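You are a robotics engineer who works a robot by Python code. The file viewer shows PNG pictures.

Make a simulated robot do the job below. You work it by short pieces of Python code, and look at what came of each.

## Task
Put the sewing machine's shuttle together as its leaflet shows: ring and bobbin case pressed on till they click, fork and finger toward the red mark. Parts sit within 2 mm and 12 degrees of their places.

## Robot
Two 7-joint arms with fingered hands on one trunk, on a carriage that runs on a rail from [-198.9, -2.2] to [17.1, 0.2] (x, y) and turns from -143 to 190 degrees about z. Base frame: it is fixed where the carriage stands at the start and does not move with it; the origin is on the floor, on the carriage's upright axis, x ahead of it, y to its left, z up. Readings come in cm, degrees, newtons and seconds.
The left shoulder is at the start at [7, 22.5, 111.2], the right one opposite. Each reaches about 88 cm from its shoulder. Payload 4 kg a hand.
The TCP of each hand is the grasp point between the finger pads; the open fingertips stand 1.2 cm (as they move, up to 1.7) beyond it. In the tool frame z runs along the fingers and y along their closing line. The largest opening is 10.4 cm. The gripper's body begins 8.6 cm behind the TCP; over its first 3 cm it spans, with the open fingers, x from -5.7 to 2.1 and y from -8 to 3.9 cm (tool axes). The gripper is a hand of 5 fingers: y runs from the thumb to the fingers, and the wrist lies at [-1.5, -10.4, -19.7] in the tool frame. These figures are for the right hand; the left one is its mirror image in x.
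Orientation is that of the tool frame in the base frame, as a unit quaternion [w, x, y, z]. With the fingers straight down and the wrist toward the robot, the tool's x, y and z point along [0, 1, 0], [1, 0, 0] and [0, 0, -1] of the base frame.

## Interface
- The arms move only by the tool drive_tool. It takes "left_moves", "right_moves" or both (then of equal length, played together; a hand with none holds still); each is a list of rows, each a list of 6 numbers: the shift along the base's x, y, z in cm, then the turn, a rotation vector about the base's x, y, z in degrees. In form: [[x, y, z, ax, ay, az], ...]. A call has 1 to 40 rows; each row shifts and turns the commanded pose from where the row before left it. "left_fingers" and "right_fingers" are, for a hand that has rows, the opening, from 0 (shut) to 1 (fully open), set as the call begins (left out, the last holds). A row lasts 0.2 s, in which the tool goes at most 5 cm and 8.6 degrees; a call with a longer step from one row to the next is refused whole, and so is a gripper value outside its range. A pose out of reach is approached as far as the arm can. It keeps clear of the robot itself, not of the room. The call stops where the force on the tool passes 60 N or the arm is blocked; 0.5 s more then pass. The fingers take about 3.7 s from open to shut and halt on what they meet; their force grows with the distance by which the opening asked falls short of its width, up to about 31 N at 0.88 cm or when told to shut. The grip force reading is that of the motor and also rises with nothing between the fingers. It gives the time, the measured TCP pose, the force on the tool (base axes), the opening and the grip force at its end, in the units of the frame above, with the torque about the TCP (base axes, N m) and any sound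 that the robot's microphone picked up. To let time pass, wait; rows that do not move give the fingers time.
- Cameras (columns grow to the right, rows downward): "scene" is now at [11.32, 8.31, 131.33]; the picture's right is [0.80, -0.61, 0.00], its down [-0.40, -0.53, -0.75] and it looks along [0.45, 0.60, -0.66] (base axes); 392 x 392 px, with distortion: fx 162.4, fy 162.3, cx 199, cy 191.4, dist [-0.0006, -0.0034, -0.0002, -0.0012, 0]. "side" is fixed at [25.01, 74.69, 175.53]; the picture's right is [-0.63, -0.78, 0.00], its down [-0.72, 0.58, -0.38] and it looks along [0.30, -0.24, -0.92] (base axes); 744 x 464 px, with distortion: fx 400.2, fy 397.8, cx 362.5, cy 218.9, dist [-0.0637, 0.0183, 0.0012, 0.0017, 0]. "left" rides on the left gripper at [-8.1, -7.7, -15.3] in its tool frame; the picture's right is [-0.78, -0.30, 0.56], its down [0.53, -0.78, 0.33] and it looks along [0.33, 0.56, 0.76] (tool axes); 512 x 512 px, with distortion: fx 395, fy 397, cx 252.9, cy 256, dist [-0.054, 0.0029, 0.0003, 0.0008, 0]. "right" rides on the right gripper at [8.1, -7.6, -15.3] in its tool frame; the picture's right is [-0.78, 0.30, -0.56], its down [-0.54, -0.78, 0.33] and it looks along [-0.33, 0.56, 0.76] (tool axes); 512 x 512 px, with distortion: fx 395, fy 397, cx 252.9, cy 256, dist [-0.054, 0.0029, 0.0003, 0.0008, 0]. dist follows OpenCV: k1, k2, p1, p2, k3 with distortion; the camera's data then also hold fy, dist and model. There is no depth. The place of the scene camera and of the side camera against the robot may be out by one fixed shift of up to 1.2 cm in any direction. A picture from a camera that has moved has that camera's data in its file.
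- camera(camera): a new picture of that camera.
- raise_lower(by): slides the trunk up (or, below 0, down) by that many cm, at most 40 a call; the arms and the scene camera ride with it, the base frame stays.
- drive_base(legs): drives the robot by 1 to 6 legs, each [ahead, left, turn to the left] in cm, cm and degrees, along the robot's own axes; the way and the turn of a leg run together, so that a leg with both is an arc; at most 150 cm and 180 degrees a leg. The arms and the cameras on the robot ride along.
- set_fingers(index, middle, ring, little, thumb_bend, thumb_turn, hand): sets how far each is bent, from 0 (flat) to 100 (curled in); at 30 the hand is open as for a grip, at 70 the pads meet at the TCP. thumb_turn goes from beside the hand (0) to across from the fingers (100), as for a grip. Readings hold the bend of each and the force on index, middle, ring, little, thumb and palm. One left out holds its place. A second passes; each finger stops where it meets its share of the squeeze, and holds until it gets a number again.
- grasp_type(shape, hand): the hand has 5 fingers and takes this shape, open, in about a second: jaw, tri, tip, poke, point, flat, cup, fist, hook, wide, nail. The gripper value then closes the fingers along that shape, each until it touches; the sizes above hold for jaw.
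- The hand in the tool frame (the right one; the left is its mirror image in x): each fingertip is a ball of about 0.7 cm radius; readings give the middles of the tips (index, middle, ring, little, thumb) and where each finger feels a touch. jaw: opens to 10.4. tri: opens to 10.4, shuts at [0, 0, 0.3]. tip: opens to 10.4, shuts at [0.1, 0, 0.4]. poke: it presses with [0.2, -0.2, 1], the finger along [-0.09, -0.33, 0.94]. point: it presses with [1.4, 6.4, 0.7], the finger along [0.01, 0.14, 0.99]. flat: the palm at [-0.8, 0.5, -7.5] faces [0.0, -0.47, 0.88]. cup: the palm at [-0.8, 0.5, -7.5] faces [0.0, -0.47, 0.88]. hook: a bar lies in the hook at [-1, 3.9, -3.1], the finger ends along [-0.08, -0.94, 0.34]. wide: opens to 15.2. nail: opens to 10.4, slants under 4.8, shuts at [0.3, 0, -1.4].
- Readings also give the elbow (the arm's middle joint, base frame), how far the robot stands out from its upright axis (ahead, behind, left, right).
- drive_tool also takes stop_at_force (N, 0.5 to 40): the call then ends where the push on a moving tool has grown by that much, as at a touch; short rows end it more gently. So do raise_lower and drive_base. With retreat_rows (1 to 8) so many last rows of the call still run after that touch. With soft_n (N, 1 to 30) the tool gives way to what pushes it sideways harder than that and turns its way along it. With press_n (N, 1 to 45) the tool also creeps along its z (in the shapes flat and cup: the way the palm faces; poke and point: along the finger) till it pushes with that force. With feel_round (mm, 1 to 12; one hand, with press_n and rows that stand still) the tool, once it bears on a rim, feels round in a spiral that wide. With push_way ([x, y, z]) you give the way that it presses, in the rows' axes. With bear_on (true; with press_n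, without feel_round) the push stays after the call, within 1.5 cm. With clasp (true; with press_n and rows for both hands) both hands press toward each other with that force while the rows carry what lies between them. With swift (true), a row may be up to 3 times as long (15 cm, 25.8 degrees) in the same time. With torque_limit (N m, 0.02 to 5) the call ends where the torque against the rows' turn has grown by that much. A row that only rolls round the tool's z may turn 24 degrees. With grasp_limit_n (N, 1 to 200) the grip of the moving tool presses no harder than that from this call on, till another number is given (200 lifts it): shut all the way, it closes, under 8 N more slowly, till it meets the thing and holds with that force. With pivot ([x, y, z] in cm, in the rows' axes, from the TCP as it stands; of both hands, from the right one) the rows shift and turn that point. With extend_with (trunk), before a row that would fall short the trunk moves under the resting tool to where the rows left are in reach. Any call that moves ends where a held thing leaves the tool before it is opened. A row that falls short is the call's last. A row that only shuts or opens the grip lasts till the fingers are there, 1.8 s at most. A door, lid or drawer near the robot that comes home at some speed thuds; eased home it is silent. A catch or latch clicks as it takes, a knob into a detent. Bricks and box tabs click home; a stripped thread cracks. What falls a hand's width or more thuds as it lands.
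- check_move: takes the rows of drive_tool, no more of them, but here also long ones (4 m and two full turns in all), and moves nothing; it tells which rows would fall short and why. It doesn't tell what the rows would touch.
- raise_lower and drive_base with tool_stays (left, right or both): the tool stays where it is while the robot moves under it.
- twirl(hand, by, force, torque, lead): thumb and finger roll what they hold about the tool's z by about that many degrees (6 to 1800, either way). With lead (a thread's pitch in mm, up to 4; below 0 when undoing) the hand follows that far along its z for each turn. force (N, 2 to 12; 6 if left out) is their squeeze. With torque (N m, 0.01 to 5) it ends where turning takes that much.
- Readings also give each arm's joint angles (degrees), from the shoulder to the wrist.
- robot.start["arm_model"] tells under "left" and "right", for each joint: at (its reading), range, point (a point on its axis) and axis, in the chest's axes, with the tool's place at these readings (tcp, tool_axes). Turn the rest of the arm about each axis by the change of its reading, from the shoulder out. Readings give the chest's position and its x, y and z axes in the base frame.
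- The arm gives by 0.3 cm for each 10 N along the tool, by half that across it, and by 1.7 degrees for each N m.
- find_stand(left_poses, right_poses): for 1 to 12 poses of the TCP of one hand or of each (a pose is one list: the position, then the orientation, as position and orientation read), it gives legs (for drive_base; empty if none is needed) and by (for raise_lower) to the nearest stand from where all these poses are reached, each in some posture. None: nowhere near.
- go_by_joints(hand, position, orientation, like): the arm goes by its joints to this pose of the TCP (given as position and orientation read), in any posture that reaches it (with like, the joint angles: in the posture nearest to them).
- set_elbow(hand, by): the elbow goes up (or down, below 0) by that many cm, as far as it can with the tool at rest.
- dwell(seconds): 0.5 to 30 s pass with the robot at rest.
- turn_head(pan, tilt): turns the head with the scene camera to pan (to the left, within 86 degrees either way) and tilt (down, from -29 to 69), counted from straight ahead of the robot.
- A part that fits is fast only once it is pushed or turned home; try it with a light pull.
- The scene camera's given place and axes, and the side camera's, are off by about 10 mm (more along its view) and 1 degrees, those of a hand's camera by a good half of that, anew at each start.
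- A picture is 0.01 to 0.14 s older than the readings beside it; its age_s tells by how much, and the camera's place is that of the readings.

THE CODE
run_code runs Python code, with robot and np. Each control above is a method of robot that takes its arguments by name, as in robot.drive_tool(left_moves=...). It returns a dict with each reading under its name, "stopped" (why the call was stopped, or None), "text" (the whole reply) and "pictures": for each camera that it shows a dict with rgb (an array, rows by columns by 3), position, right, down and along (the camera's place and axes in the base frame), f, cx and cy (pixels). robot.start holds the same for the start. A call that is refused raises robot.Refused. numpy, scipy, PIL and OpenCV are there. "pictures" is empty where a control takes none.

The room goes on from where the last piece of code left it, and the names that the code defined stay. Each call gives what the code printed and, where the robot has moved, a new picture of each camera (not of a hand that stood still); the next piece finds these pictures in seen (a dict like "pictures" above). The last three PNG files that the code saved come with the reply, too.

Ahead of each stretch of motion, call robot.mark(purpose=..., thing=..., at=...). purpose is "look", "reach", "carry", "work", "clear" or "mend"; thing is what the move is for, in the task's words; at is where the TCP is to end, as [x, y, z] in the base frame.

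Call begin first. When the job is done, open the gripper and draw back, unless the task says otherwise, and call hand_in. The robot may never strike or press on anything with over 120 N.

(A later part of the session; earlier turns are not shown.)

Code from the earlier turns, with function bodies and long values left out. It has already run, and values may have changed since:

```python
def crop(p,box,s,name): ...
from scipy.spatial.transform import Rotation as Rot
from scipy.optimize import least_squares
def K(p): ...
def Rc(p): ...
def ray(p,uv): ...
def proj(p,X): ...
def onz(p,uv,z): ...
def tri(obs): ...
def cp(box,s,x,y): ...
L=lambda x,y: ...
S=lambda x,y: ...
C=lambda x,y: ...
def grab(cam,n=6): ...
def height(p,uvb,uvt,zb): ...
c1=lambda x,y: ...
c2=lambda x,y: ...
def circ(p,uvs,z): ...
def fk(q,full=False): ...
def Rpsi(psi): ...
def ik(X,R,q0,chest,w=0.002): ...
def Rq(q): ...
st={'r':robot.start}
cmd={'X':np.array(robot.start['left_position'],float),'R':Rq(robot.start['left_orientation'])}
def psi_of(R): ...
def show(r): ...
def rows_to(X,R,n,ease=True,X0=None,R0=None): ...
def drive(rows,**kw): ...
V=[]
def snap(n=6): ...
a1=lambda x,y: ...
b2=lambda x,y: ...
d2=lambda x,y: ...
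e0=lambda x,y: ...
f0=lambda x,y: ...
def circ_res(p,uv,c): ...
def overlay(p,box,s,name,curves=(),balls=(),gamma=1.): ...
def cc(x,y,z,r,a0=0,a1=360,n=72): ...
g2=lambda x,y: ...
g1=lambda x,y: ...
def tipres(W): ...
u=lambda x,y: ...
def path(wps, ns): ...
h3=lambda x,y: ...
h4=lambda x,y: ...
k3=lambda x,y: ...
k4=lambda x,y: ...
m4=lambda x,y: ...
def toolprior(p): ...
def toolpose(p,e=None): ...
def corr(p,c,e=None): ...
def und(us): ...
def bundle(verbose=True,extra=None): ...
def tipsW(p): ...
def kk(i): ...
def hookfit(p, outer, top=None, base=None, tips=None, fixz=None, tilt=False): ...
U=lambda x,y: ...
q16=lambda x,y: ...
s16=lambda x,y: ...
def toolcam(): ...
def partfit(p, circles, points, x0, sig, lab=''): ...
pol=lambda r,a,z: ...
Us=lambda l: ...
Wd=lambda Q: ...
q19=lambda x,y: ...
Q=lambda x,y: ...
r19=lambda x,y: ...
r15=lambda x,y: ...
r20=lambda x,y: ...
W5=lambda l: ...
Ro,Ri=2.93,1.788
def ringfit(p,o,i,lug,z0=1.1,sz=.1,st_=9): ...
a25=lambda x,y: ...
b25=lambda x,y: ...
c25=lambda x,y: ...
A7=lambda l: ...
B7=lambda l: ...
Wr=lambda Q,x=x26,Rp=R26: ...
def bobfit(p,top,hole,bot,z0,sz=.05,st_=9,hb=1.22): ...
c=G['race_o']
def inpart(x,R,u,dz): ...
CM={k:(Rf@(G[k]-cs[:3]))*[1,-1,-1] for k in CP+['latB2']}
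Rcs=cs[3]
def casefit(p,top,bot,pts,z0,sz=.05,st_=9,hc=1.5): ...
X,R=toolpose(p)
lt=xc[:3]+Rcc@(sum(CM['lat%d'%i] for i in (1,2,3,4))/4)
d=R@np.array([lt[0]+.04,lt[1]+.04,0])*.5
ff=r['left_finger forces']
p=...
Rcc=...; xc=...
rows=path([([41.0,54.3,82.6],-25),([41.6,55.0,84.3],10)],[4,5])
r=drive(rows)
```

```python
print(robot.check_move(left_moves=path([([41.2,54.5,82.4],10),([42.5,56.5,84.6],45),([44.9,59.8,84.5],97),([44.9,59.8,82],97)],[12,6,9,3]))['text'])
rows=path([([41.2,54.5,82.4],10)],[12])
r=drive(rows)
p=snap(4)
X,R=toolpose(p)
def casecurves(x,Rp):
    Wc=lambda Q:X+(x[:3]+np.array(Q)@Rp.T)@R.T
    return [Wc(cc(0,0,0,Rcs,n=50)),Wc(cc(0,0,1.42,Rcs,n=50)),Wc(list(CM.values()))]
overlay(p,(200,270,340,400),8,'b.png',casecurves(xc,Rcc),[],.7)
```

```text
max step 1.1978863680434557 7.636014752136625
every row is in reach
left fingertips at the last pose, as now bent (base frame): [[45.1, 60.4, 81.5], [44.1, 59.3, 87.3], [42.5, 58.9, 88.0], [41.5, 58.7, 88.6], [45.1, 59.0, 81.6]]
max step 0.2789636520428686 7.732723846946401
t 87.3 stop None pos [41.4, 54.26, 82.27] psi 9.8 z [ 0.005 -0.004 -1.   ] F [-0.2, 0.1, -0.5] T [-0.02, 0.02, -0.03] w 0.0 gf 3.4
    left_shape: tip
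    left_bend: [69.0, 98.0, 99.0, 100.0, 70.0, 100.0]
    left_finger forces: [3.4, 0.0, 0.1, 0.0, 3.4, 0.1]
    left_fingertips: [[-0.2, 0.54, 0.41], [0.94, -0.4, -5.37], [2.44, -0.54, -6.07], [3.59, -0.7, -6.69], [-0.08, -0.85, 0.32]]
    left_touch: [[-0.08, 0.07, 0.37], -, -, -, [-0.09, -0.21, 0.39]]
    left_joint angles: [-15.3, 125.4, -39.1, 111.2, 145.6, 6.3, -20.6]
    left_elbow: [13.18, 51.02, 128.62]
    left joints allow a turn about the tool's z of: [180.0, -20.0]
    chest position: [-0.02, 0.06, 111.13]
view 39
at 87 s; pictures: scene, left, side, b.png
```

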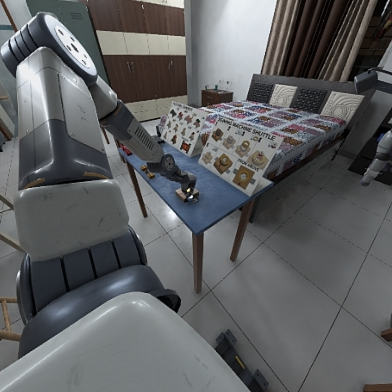

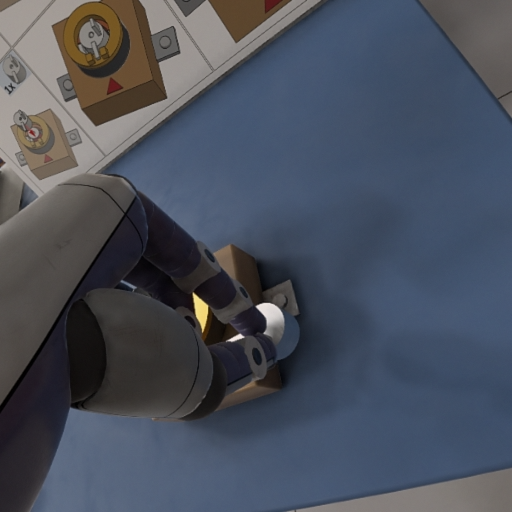

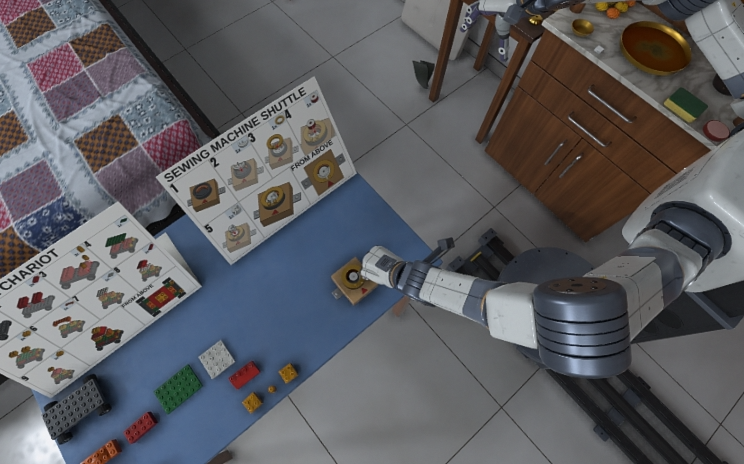

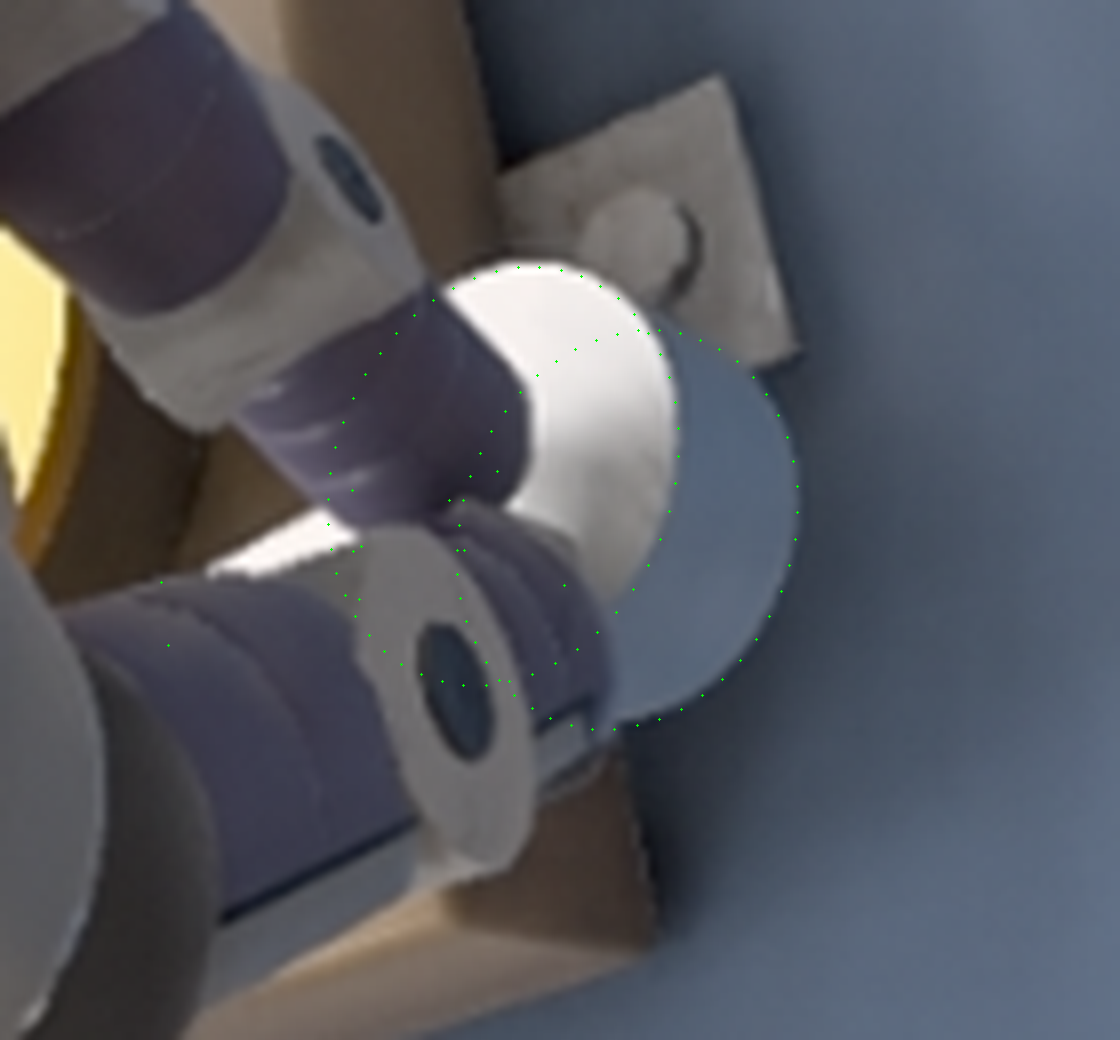

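```python
def partfit2(p,circles,points,lines,x0,sig,lab=''):
    w=toolcam();Rt=toolpose(p)[1];n0=Rt.T@[0,0,-1.];R0=Rot.from_rotvec(np.cross([0,0,1],n0)).as_matrix()
    def Rp(x): return R0@Rot.from_rotvec(np.radians([x[4],x[5],0])).as_matrix()@Rot.from_euler('z',x[3],degrees=True).as_matrix()
    def f(x):
        R=Rp(x);r=[]
        def ip(u,dz):
            o,d=ray(w,u);o=R.T@(o-x[:3]);d=R.T@d;return o+d*(dz-o[2])/d[2]
        for rad,dz,us in circles: r+=[(np.linalg.norm(ip(u,dz)[:2])-rad)/.02 for u in us]
        for y,dz,us in lines: r+=[(ip(u,dz)[1]-y)/.02 for u in us]
        for Pp,u in points: r+=list((proj(w,x[:3]+R@np.array(Pp))[0]-u)/.6)
        f.n=len(r)
        return np.r_[r,(x-np.array(x0))/np.array(sig)]
    s=least_squares(f,np.array(x0,float));sd=np.sqrt(np.diag(np.linalg.inv(s.jac.T@s.jac)))
    print(lab,'in tool',s.x,'sd',sd,'rms %.2f'%np.sqrt(np.mean(s.fun[:f.n]**2)));return s.x,Rp(s.x)
HC=1.40
def casefit2(p,top,bot,edge,pts,z0,sz=.05,st_=9):
    return partfit2(p,[(Rcs,0,Us(top)),(Rcs,HC,Us(bot))],[(CM[k],U(*u)) for k,u in pts.items()],[(.19,-.22,Us(edge))],[0,.7,z0,0,0,0],[9,9,sz,99,st_,st_],'case')
# the same fit on the case standing on the table shows the fit's own bias
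x36,_=casefit2(V[36],[(520,261),(610,293),(660,375),(673,465),(645,565),(595,632)],[(745,385),(781,510),(750,630),(680,692)],[(325,520),(170,613)],{},1.35)
x37,_=casefit2(V[37],[(450,264),(515,250),(595,280),(648,350),(663,440),(645,525),(605,590)],[(742,375),(778,500),(748,620),(685,680),(630,700)],[(312,503),(150,594)],{},1.27)
x39,R39=casefit2(V[39],[(470,276),(540,261),(615,290),(662,355),(678,440),(657,535),(622,588)],[(762,385),(801,500),(772,620),(705,694),(635,722)],[(322,508),(209,569)],{},1.33)
```

```text
case in tool [-0.007  0.706  1.334 -0.496  1.476  1.354] sd [0.021 0.024 0.049 0.736 0.828 0.77 ] rms 0.81
case in tool [-0.027  0.765  1.252  2.373  2.836 -0.179] sd [0.02  0.023 0.046 0.716 0.742 0.746] rms 0.98
case in tool [-0.092  0.683  1.308  4.531  5.48  -1.338] sd [0.02  0.023 0.046 0.776 0.72  0.724] rms 0.73
at 87 s; pictures: none, as the robot has not moved
```

```python
Rcase=Rot.from_rotvec(np.radians([4.2,-1.3,0])).as_matrix()@Rot.from_euler('z',4.7,degrees=True).as_matrix()
Rt=Rpsi(90.8)@Rcase.T
T=np.array([44.87,60.39,82.85])-Rt@x39[:3]
pe=psi_of(Rt);print(T,pe)
rows=path([([42.2,56.0,84.6],40),([44.6,59.4,84.7],pe-8),(T,pe)],[5,7,3])
# blend the small lean into the rows
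Rs=[cmd['R']]
for a in rows: Rs.append(Rot.from_rotvec(np.radians(a[3:])).as_matrix()@Rs[-1])
E=Rot.from_matrix(Rs[-1].T@Rt).as_rotvec();N=len(rows)
Rs=[Rr@Rot.from_rotvec(E*i/N).as_matrix() for i,Rr in enumerate(Rs)]
rows=[a[:3]+list(map(float,np.degrees(Rot.from_matrix(Rs[i+1]@Rs[i].T).as_rotvec()))) for i,a in enumerate(rows)]
print(np.linalg.norm(np.array(rows)[:,3:],axis=1).max())
ck=robot.check_move(left_moves=rows+[[0,0,-2.5,0,0,0]])['text'];print(ck)
if ck.startswith('every row'):
    r=drive(rows)
    p=snap()
    X,R=toolpose(p);print(X)
    overlay(p,(200,250,340,400),8,'a.png',[],[],.65)
    overlay(p,(200,270,340,400),8,'b.png',casecurves(x39,R39)+[cc(c[0],c[1],80.66,Ri),cc(c[0],c[1],80.66,Ro)],[],.7)
```

```text
[44.882 59.61  84.106] 95.45224766341919
max step 0.7730643217010678 7.947538092230274
7.956112250635845
left hand would fall short: row 6, 7, 8, 9, 10, 11, 12, 13 (row 6: joint 2, 5 at its end (1 is at the shoulder); short by 0.4 cm and 6.0 degrees; another posture of the arm reaches the last pose; with extend_with the robot looks for a place from which the rows are in reach)
left fingertips at the last pose, as now bent (base frame): [[45.1, 60.2, 81.1], [44.2, 58.7, 86.9], [42.7, 58.4, 87.6], [41.6, 58.1, 88.2], [45.1, 58.8, 81.1]]
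at 87 s; pictures: scene, side
```

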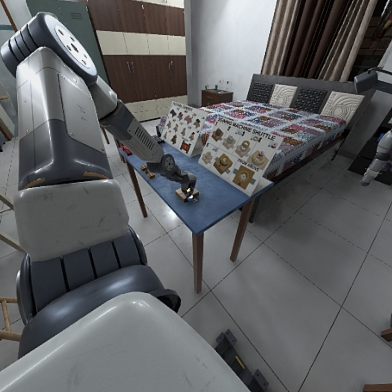

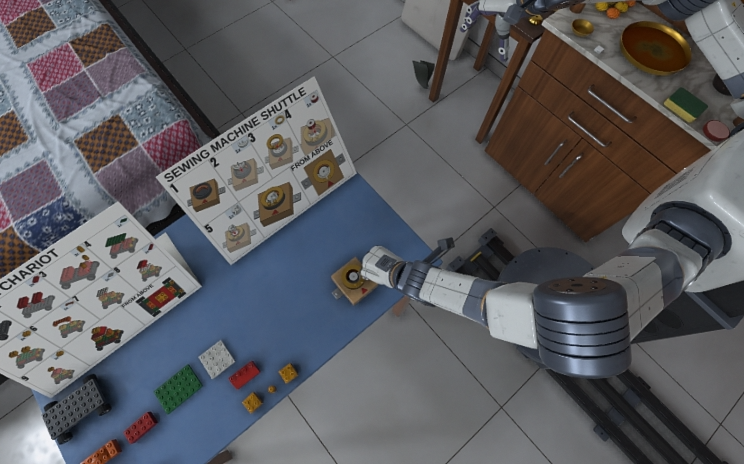

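```python
def lean(rows,Rt):
    Rs=[cmd['R']]
    for a in rows: Rs.append(Rot.from_rotvec(np.radians(a[3:])).as_matrix()@Rs[-1])
    E=Rot.from_matrix(Rs[-1].T@Rt).as_rotvec();N=len(rows)
    Rs=[Rr@Rot.from_rotvec(E*i/N).as_matrix() for i,Rr in enumerate(Rs)]
    return [a[:3]+list(map(float,np.degrees(Rot.from_matrix(Rs[i+1]@Rs[i].T).as_rotvec()))) for i,a in enumerate(rows)]
cands={'A':([([42.6,55.6,84.6],10),([45,58.5,84.8],25),([44.9,59.5,84.7],pe-8),(T,pe)],[3,4,9,3]),
'B':([([44.5,54.6,84.6],10),([46.5,57,84.8],30),([45,59.4,84.7],pe-8),(T,pe)],[4,4,9,3]),
'C':([([41.6,56,84.6],8),([44.2,60.3,84.8],14),([44.9,59.6,84.7],pe-8),(T,pe)],[3,4,11,3])}
RW={}
for k,(wp,ns) in cands.items():
    RW[k]=lean(path(wp,ns),Rt);print(k,robot.check_move(left_moves=RW[k]+[[0,0,-2.5,0,0,0]])['text'].split('\n')[0])
# self-motion of the arm at this pose
q=np.array(st['r']['left_joint angles']);ch=np.array(st['r']['chest position']);t0,R0_=fk(q)
def jac(q):
    t,R=fk(q);J=[]
    for i in range(7):
        d=np.zeros(7);d[i]=.01;t2,R2=fk(q+d);J.append(np.r_[t2-t,20*Rot.from_matrix(R2@R.T).as_rotvec()]/.01)
    return np.array(J).T
for sg in (1,-1):
    qq=q.copy();prev=None
    for i in range(60):
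        n=np.linalg.svd(jac(qq))[2][-1]
        if prev is None: n*=sg
        elif n@prev<0: n=-n
        prev=n;qq=qq+4*n
        t,R_=fk(qq);qq-=np.linalg.pinv(jac(qq))@np.r_[t-t0,20*Rot.from_matrix(R_@R0_.T).as_rotvec()]
        if i%8==0: print(sg,qq.round(0),(fk(qq,True)[2][3]+ch).round(0))
```

```text
max step 1.2517897334512609 8.322341739517059
A left hand would fall short: row 10, 11, 12, 13, 14, 15, 16, 17 (row 10: joint 2, 5 at its end (1 is at the shoulder); short by 0.2 cm and 4.0 degrees; another posture of the arm reaches the last pose; with extend_with the robot looks for a place from which the rows are in reach)
max step 1.328268917351374 7.387609423802275
B left hand would fall short: row 10, 11, 12, 13, 14, 15, 16, 17, 18 (row 10: joint 2, 5 at its end (1 is at the shoulder); short by 0.2 cm and 6.0 degrees; another posture of the arm reaches the last pose; with extend_with the robot looks for a place from which the rows are in reach)
max step 1.6643850323795562 8.562183597264857
C every row is in reach
1 [-16. 126. -39. 111. 143.   7. -18.] [ 14.  51. 129.]
1 [-21. 129. -39. 111. 123.  10.   6.] [ 16.  50. 130.]
1 [-32. 139. -40. 111. 111.  22.  27.] [ 21.  46. 131.]
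1 [-48. 153. -46. 111. 112.  41.  41.] [ 30.  39. 130.]
1 [-64. 166. -55. 111. 118.  60.  52.] [ 37.  32. 125.]
1 [-81. 175. -66. 111. 126.  78.  63.] [ 40.  27. 116.]
1 [-98. 181. -80. 111. 137.  92.  76.] [ 41.  24. 106.]
1 [-116.  182.  -93.  111.  151.  103.   92.] [38. 23. 97.]
-1 [-15. 125. -39. 111. 148.   6. -24.] [ 13.  51. 129.]
-1 [-12. 123. -40. 111. 170.   5. -47.] [ 12.  52. 128.]
-1 [-10. 122. -40. 111. 192.   5. -70.] [ 11.  52. 127.]
-1 [ -7. 120. -41. 111. 213.   6. -93.] [ 10.  53. 127.]
-1 [  -1.  117.  -43.  111.  234.    9. -117.] [  9.  53. 125.]
-1 [  14.  111.  -51.  111.  247.   17. -136.] [  6.  55. 122.]
-1 [  38.  106.  -67.  111.  250.   26. -146.] [  3.  56. 118.]
-1 [  63.  105.  -85.  111.  250.   33. -151.] [  1.  56. 114.]
at 87 s; pictures: scene, side
```

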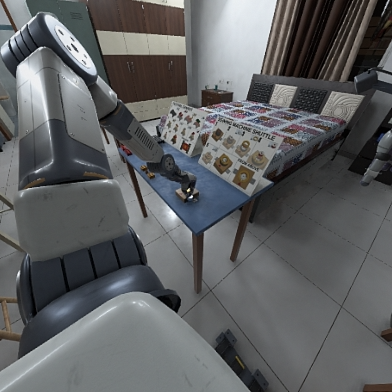

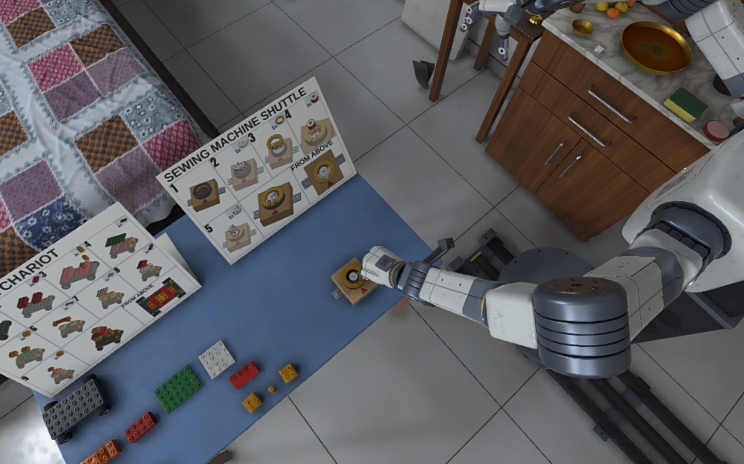

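```python
robot.mark(purpose='carry',thing='bobbin case',at=[44.88,59.6,82.0])
r=drive(path([([41.6,55.8,84.6],9),([44.2,60.3,84.7],10)],[4,5]))
rows=lean(path([([44.8,59.7,84.6],pe-10),(T,pe)],[12,3]),Rt)
ck=robot.check_move(left_moves=rows+[[0,0,-2.5,0,0,0]])['text'];print(ck)
if ck.startswith('every row') and st['r']['left_joint angles'][5]<-3 and not r['stopped']:
    r=drive(rows)
p=snap()
X,R=toolpose(p);print(X)
overlay(p,(195,245,365,400),7,'a.png',[],[],.65)
overlay(p,(200,270,340,400),8,'b.png',casecurves(x39,R39)+[cc(c[0],c[1],80.66,Ri),cc(c[0],c[1],80.66,Ro)],[],.7)
```

```text
max step 1.4214722529870265 0.3437500000000006
t 89.4 stop None pos [44.32, 60.25, 84.55] psi 9.6 z [ 0.002 -0.004 -1.   ] F [0.4, 0.3, -0.8] T [-0.01, 0.0, 0.01] w 0.0 gf 3.7
    left_shape: tip
    left_bend: [69.0, 98.0, 99.0, 100.0, 70.0, 100.0]
    left_finger forces: [3.5, 0.0, 0.0, 0.0, 3.4, 0.0]
    left_fingertips: [[-0.2, 0.54, 0.41], [0.94, -0.4, -5.37], [2.44, -0.54, -6.07], [3.59, -0.7, -6.69], [-0.08, -0.85, 0.32]]
    left_touch: [[-0.11, 0.07, 0.4], -, -, -, [-0.11, -0.15, 0.39]]
    left_joint angles: [-10.2, 118.8, -35.9, 97.3, 141.4, -8.8, -21.3]
    left_elbow: [11.29, 52.73, 126.16]
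    left joints allow a turn about the tool's z of: [160.0, -30.0]
    chest position: [-0.02, 0.05, 111.13]
max step 0.23850062799052982 8.517538028188167
every row is in reach
left fingertips at the last pose, as now bent (base frame): [[45.1, 60.2, 81.1], [44.2, 58.7, 86.9], [42.7, 58.4, 87.6], [41.6, 58.1, 88.2], [45.1, 58.8, 81.1]]
t 94.8 stop None pos [45.01, 59.57, 84.05] psi 95.5 z [-0.021  0.065 -0.998] F [-0.4, 1.3, 0.2] T [0.04, -0.01, 0.01] w 0.0 gf 3.7
    left_shape: tip
    left_bend: [69.0, 98.0, 99.0, 100.0, 70.0, 100.0]
    left_finger forces: [3.4, 0.0, 0.0, 0.1, 3.4, 0.0]
    left_fingertips: [[-0.2, 0.54, 0.41], [0.94, -0.4, -5.37], [2.44, -0.54, -6.07], [3.59, -0.7, -6.69], [-0.08, -0.85, 0.32]]
    left_touch: [[-0.18, 0.12, 0.46], -, -, -, [-0.11, -0.25, 0.34]]
    left_joint angles: [44.7, 78.0, -51.3, 98.1, 43.0, -101.8, 110.3]
    left_elbow: [13.83, 55.29, 105.6]
    left joints allow a turn about the tool's z of: [250.0, -80.0]
    chest position: [-0.02, 0.06, 111.09]
view 40
[44.943 59.556 84.026]
at 95 s; pictures: scene, left, side, a.png, b.png
```

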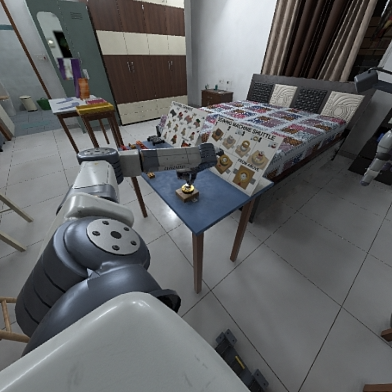

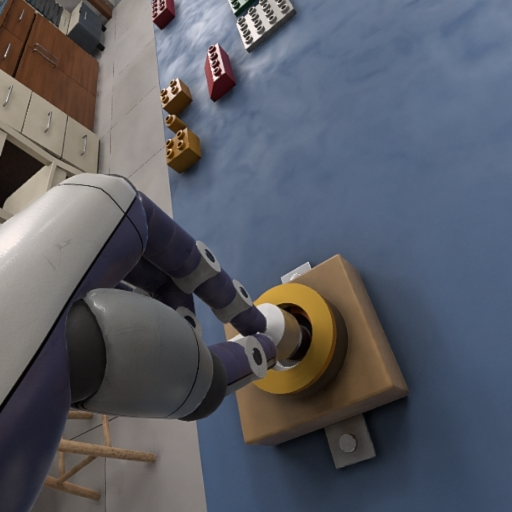

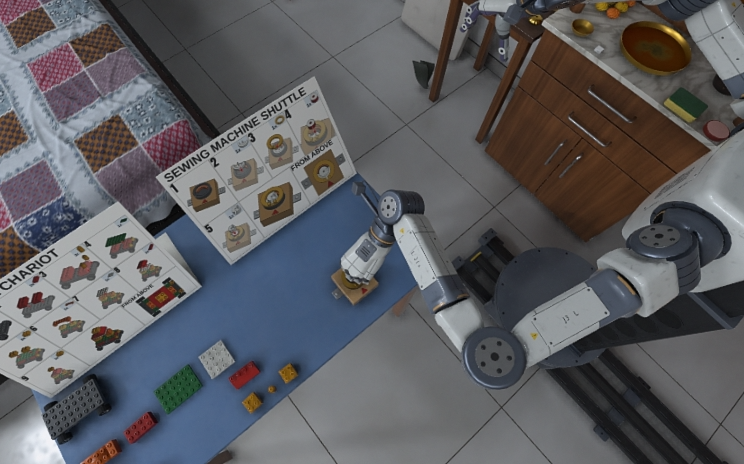

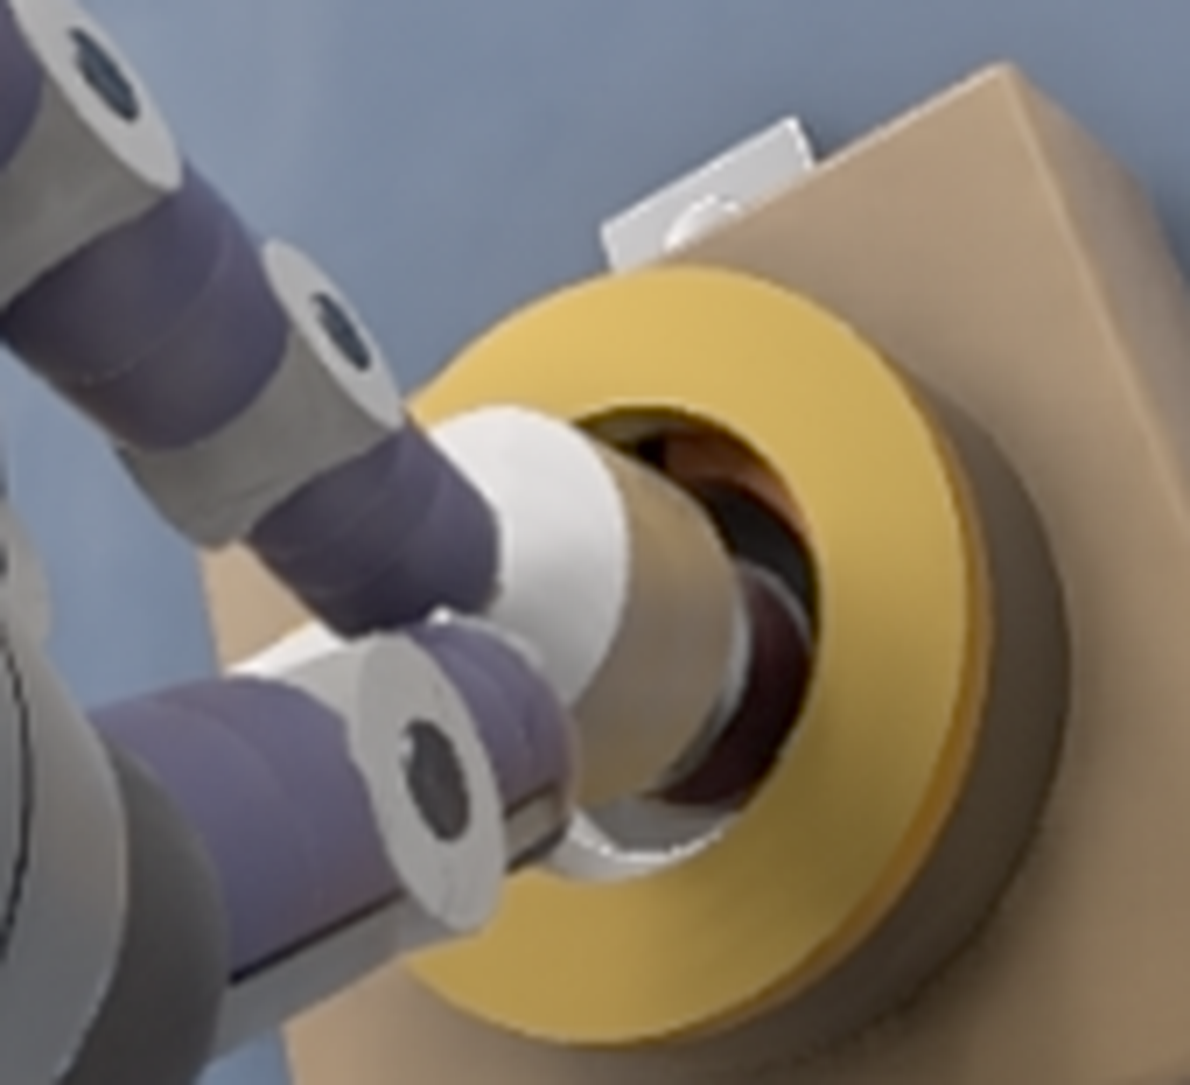

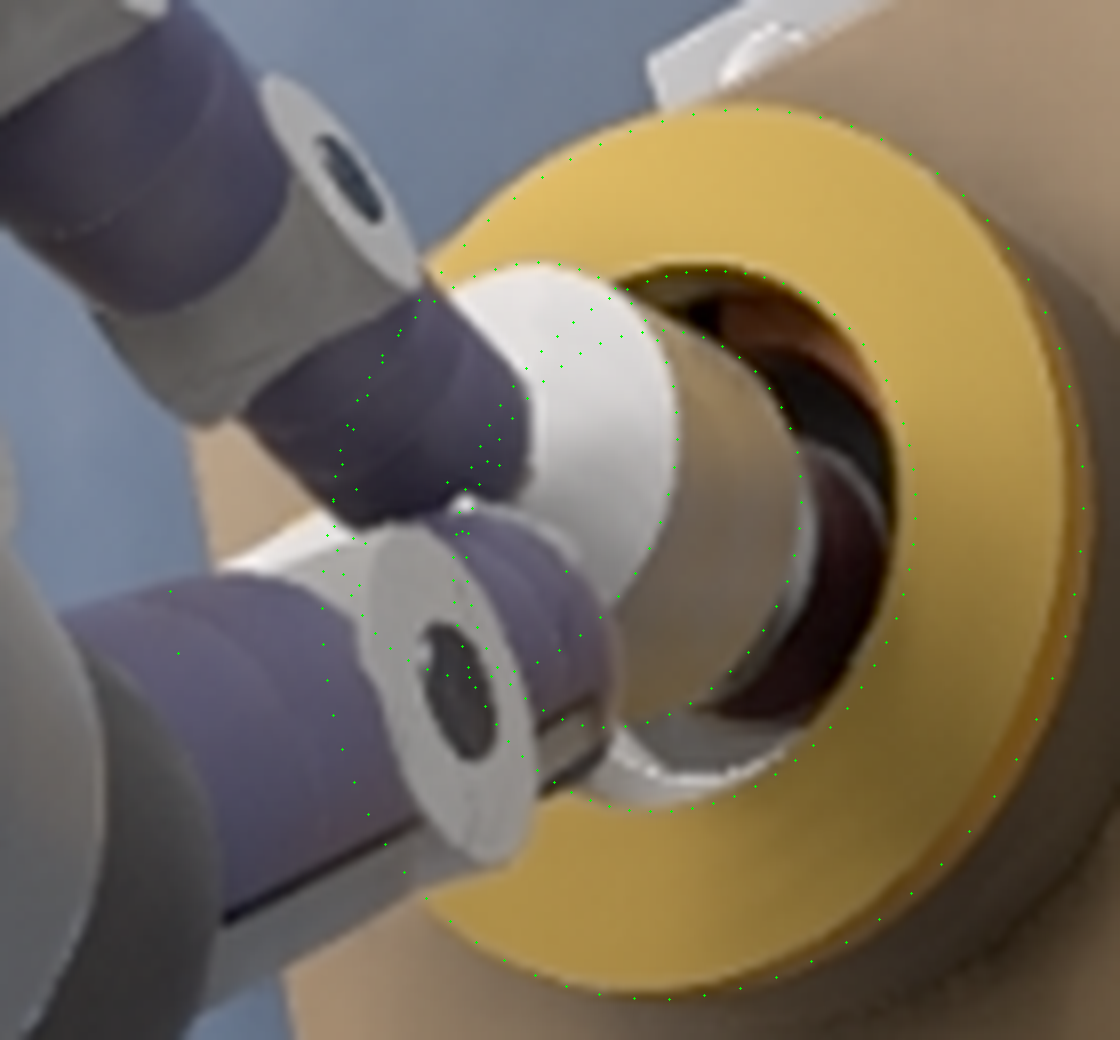

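```python
def ringfit2(p,o,i,sz=.06):
    X,R=toolpose(p);g=R.T@(np.array([c[0],c[1],80.66])-X)
    return partfit2(p,[(Ro,0,Us(o)),(Ri,0,Us(i))],[],[],[g[0],g[1],g[2],0,0,0],[9,9,sz,1,.25,.25],'ring')
x40,R40=ringfit2(V[40],[(450,243),(570,148),(745,100),(890,140),(1000,262),(1055,400),(1064,520),(1025,705),(935,852),(800,958),(650,990),(520,968),(440,912)],[(630,278),(705,261),(800,290),(870,380),(896,500),(862,650),(790,750),(655,808),(585,797)])
x40c,R40c=casefit2(V[40],[(470,277),(540,262),(615,291),(663,355),(679,440),(658,535),(622,590)],[(762,387),(802,500),(772,620),(705,697),(635,725)],[(322,508),(222,566)],{},1.31)
X,R=toolpose(V[40])
bot=x40c[:3]+HC*R40c[:,2]
print('ring - case bottom',R@(x40[:3]-bot),'ring - case top',R@(x40[:3]-x40c[:3]),'axis',R@R40c[:,2],'finger dir',np.degrees(np.arctan2(*(R@R40c[:,0])[1::-1])))
Q=np.array([R@R40@inpart(x40,R40,u,.28) for u in Us([(808,465),(819,530),(803,600),(770,655),(735,693)])]);print(np.linalg.norm(Q[:,:2],axis=1),np.degrees(np.arctan2(Q[:,1],Q[:,0])))
print(cmd['X'],X+R@x40[:3])
```

```text
ring in tool [-0.025  0.709  3.38   0.    -0.166 -0.327] sd [0.014 0.014 0.033 1.    0.204 0.229] rms 1.02
case in tool [-0.103  0.666  1.282  3.898  2.069  0.242] sd [0.02  0.023 0.046 0.828 0.723 0.723] rms 0.73
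ring - case bottom [-0.128  0.224 -0.689] ring - case top [-0.129  0.173 -2.088] axis [-0.001 -0.036 -0.999] finger dir -178.3447392854123
[1.032 1.046 1.055 1.08  1.141] [  4.013 -20.741 -45.907 -68.084 -85.516]
[44.882 59.61  84.106] [44.824 60.484 80.702]
at 95 s; pictures: none, as the robot has not moved
```

```python
r=drive([[-.07,.08,-.2,.3,0,-.3],[-.05,.07,-.25,.3,0,-.3],[0,0,-.2,0,0,0],[0,0,-.12,0,0,0]],stop_at_force=2)
p=snap()
X,R=toolpose(p);print(X)
overlay(p,(200,270,340,400),8,'b.png',casecurves(x40c,R40c),[],.7)
```

```text
t 95.9 stop None pos [44.91, 59.64, 83.31] psi 94.6 z [-0.023  0.079 -0.997] F [0.0, 0.2, 0.2] T [-0.01, -0.03, 0.01] w 0.0 gf 3.7
    left_shape: tip
    left_bend: [69.0, 98.0, 99.0, 100.0, 70.0, 100.0]
    left_finger forces: [3.3, 0.0, 0.0, 0.0, 3.5, 0.0]
    left_fingertips: [[-0.2, 0.54, 0.41], [0.94, -0.4, -5.37], [2.44, -0.54, -6.07], [3.59, -0.7, -6.69], [-0.08, -0.85, 0.32]]
    left_touch: [[-0.04, 0.06, 0.34], -, -, -, [-0.11, -0.24, 0.44]]
    left_joint angles: [43.7, 78.1, -51.9, 98.4, 42.1, -100.6, 110.5]
    left_elbow: [13.61, 55.49, 105.89]
    left joints allow a turn about the tool's z of: [90.0, -80.0]
    chest position: [-0.02, 0.06, 111.09]
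view 41
[44.856 59.631 83.3  ]
at 96 s; pictures: scene, left, side, b.png
```

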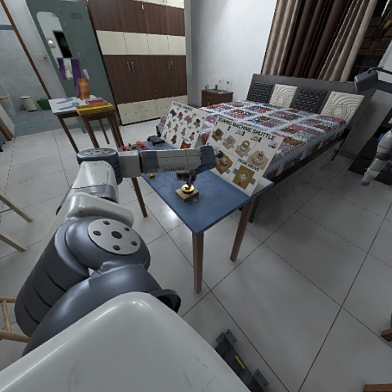

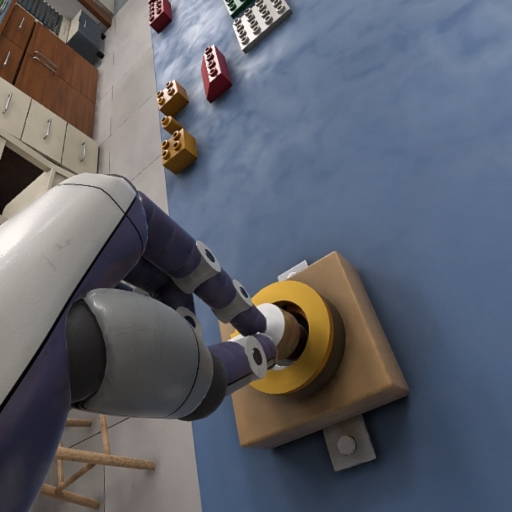

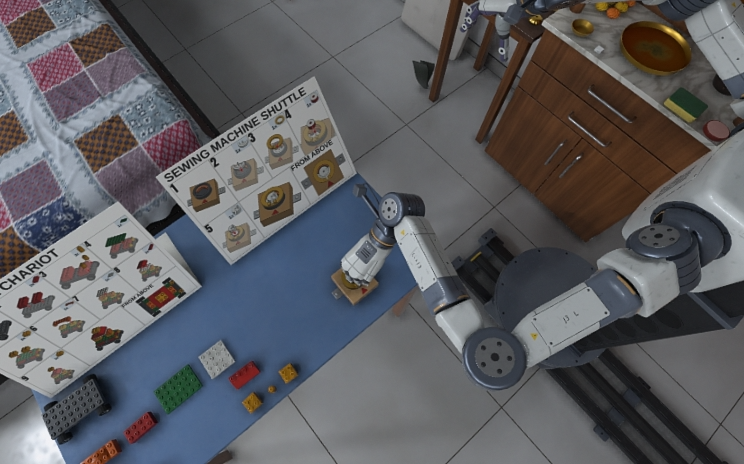

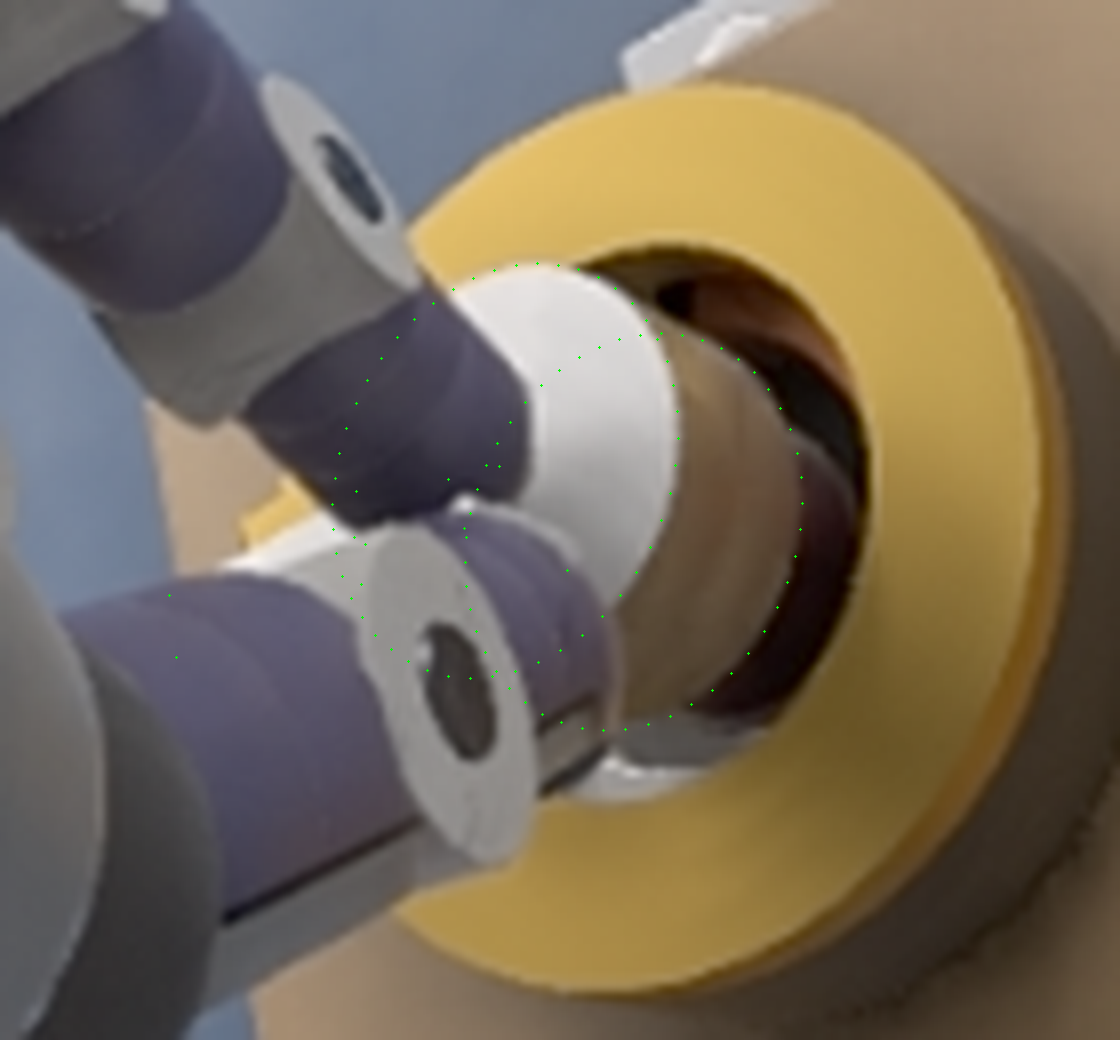

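```python
x41,R41=ringfit2(V[41],[(425,212),(545,125),(715,81),(860,118),(975,240),(1030,380),(1040,500),(1000,690),(905,845),(765,955),(605,991),(490,970),(410,918)],[(595,258),(672,243),(770,273),(845,365),(873,490),(838,640),(762,742),(625,802),(560,796)])
print('ring - case bottom',R@(x41[:3]-bot),'ring - case top',R@(x41[:3]-x40c[:3]),'axis',R@R40c[:,2],'finger dir',np.degrees(np.arctan2(*(R@R40c[:,0])[1::-1])))
```

```text
ring in tool [-0.129  0.612  2.725  0.    -0.347 -0.2  ] sd [0.014 0.014 0.032 1.    0.203 0.23 ] rms 0.89
ring - case bottom [ 0.     0.095 -0.044] ring - case top [-0.004  0.062 -1.443] axis [-0.003 -0.023 -1.   ] finger dir -179.25770833853983
at 96 s; pictures: none, as the robot has not moved
```

```python
r=drive([[0,0.01,-.12,0,0,0]]*5+[[0,.005,-.1,0,0,0]]*9,stop_at_force=3)
p=snap()
X,R=toolpose(p);print(X)
overlay(p,(190,260,340,400),8,'b.png',casecurves(x40c,R40c),[],.7)
```

```text
t 99.1 stop stopped in row 14 (left hand): the force on the tool changed by as much as was asked; the commanded pose now lies on the row's line, as far along as the tool got pos [44.81, 59.89, 82.13] psi 94.6 z [-0.023  0.079 -0.997] F [-0.1, -1.8, 0.7] T [0.02, 0.04, -0.01] w 0.01 gf 3.7
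    left_shape: tip
    left_bend: [70.0, 98.0, 99.0, 100.0, 69.0, 100.0]
    left_finger forces: [3.1, 0.1, 0.0, 0.1, 3.9, 0.0]
    left_fingertips: [[-0.2, 0.54, 0.41], [0.94, -0.4, -5.37], [2.44, -0.54, -6.07], [3.59, -0.7, -6.69], [-0.03, -0.88, 0.32]]
    left_touch: [[-0.07, 0.09, 0.44], -, -, -, [-0.12, -0.19, 0.28]]
    left_joint angles: [42.6, 77.7, -52.3, 97.6, 41.6, -99.1, 111.1]
    left_elbow: [14.1, 55.41, 105.38]
    left joints allow a turn about the tool's z of: [80.0, -80.0]
    chest position: [-0.03, 0.04, 111.08]
    heard: snap
    stopped in row 14 (left hand): the force on the tool changed by as much as was asked; the commanded pose now lies on the row's line, as far along as the tool got
view 42
[44.809 59.821 82.092]
at 99 s; pictures: scene, left, side, b.png
```

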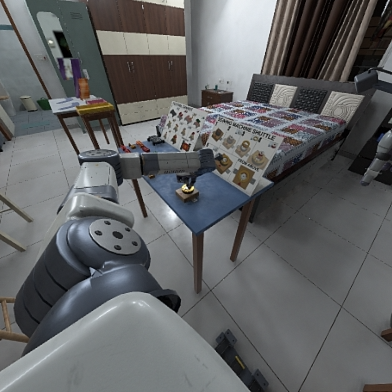

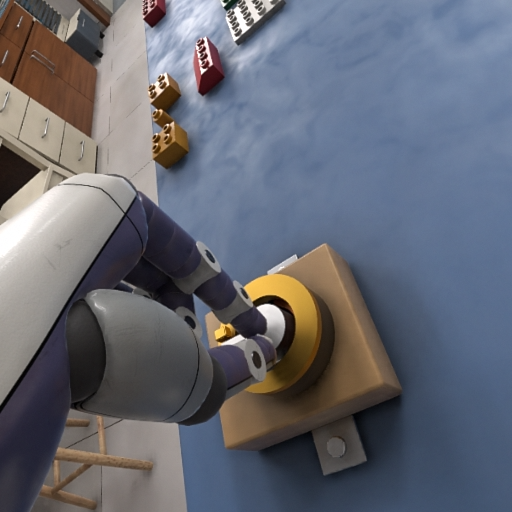

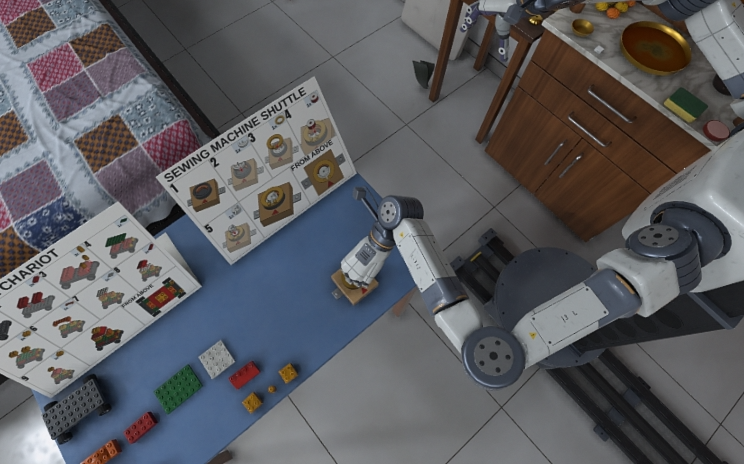

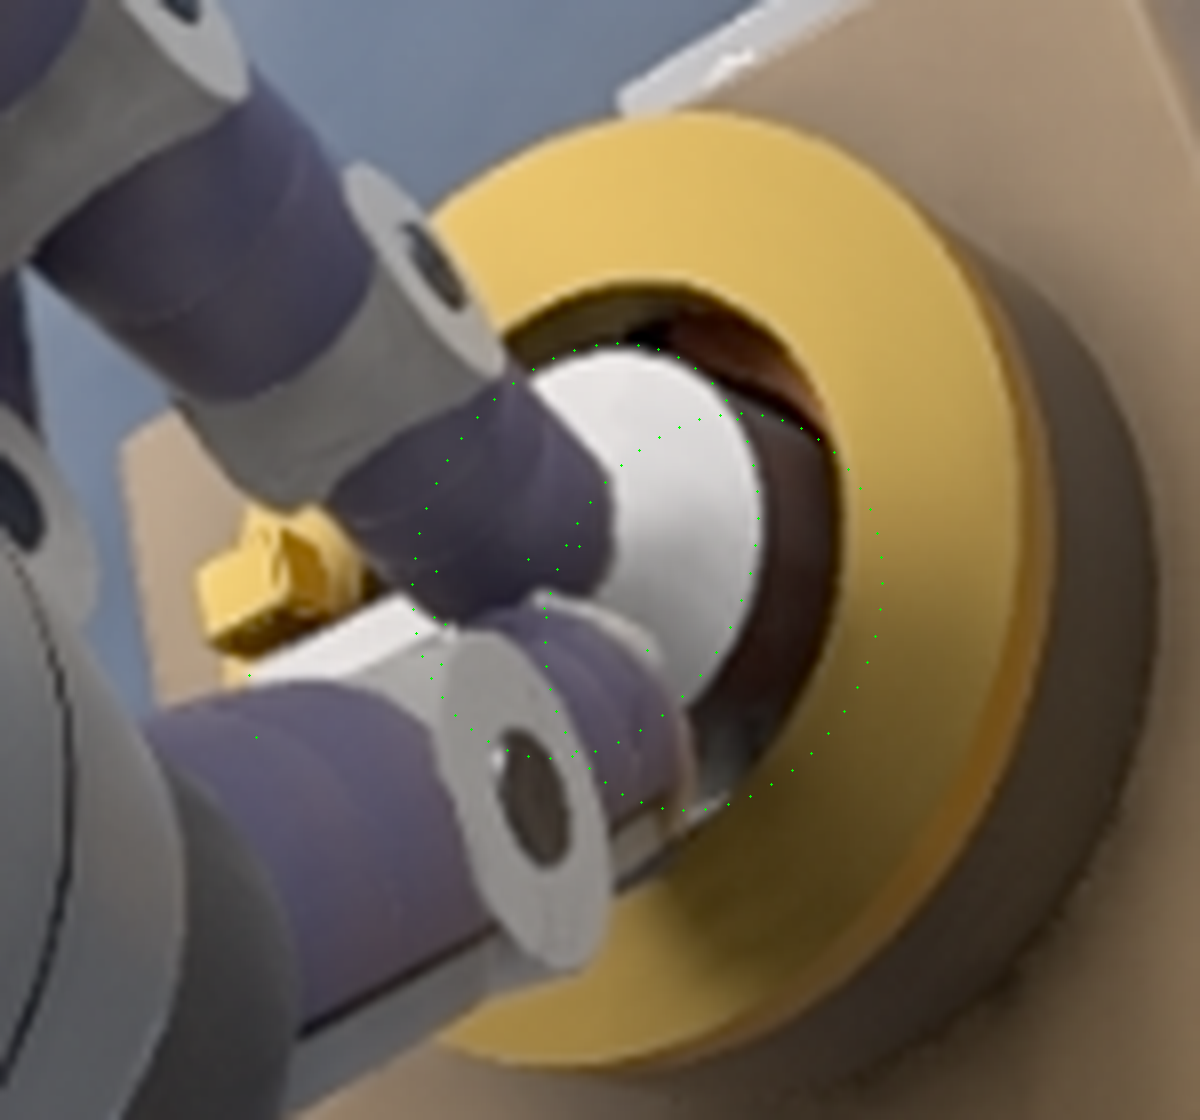

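```python
robot.mark(purpose='work',thing='bobbin case',at=[44.81,59.8,82.3])
r=drive([[0,-.06,.07,0,0,0],[0,-.05,.07,0,0,0]]+[[0,0,0,0,0,0]]*3)
p=snap()
X,R=toolpose(p);print(X)
overlay(p,(190,260,340,400),8,'b.png',casecurves(x40c,R40c),[],.7)
```

```text
t 100.2 stop None pos [44.91, 59.77, 82.0] psi 94.6 z [-0.023  0.079 -0.997] F [0.0, 0.0, -0.1] T [-0.02, -0.02, 0.01] w 0.01 gf 3.1
    left_mean force: [0.27, -0.89, -1.41]
    left_shape: tip
    left_bend: [70.0, 98.0, 99.0, 100.0, 69.0, 100.0]
    left_finger forces: [3.2, 0.0, 0.0, 0.0, 3.6, 0.0]
    left_fingertips: [[-0.2, 0.54, 0.41], [0.94, -0.4, -5.37], [2.44, -0.54, -6.07], [3.59, -0.7, -6.69], [-0.03, -0.88, 0.32]]
    left_touch: [[-0.04, 0.16, 0.42], -, -, -, [-0.16, -0.19, 0.28]]
    left_joint angles: [42.6, 77.7, -52.2, 97.6, 41.6, -99.2, 111.1]
    left_elbow: [14.1, 55.41, 105.38]
    left joints allow a turn about the tool's z of: [80.0, -80.0]
    chest position: [-0.02, 0.07, 111.08]
view 43
[44.9   59.774 82.056]
at 100 s; pictures: scene, side, b.png
```

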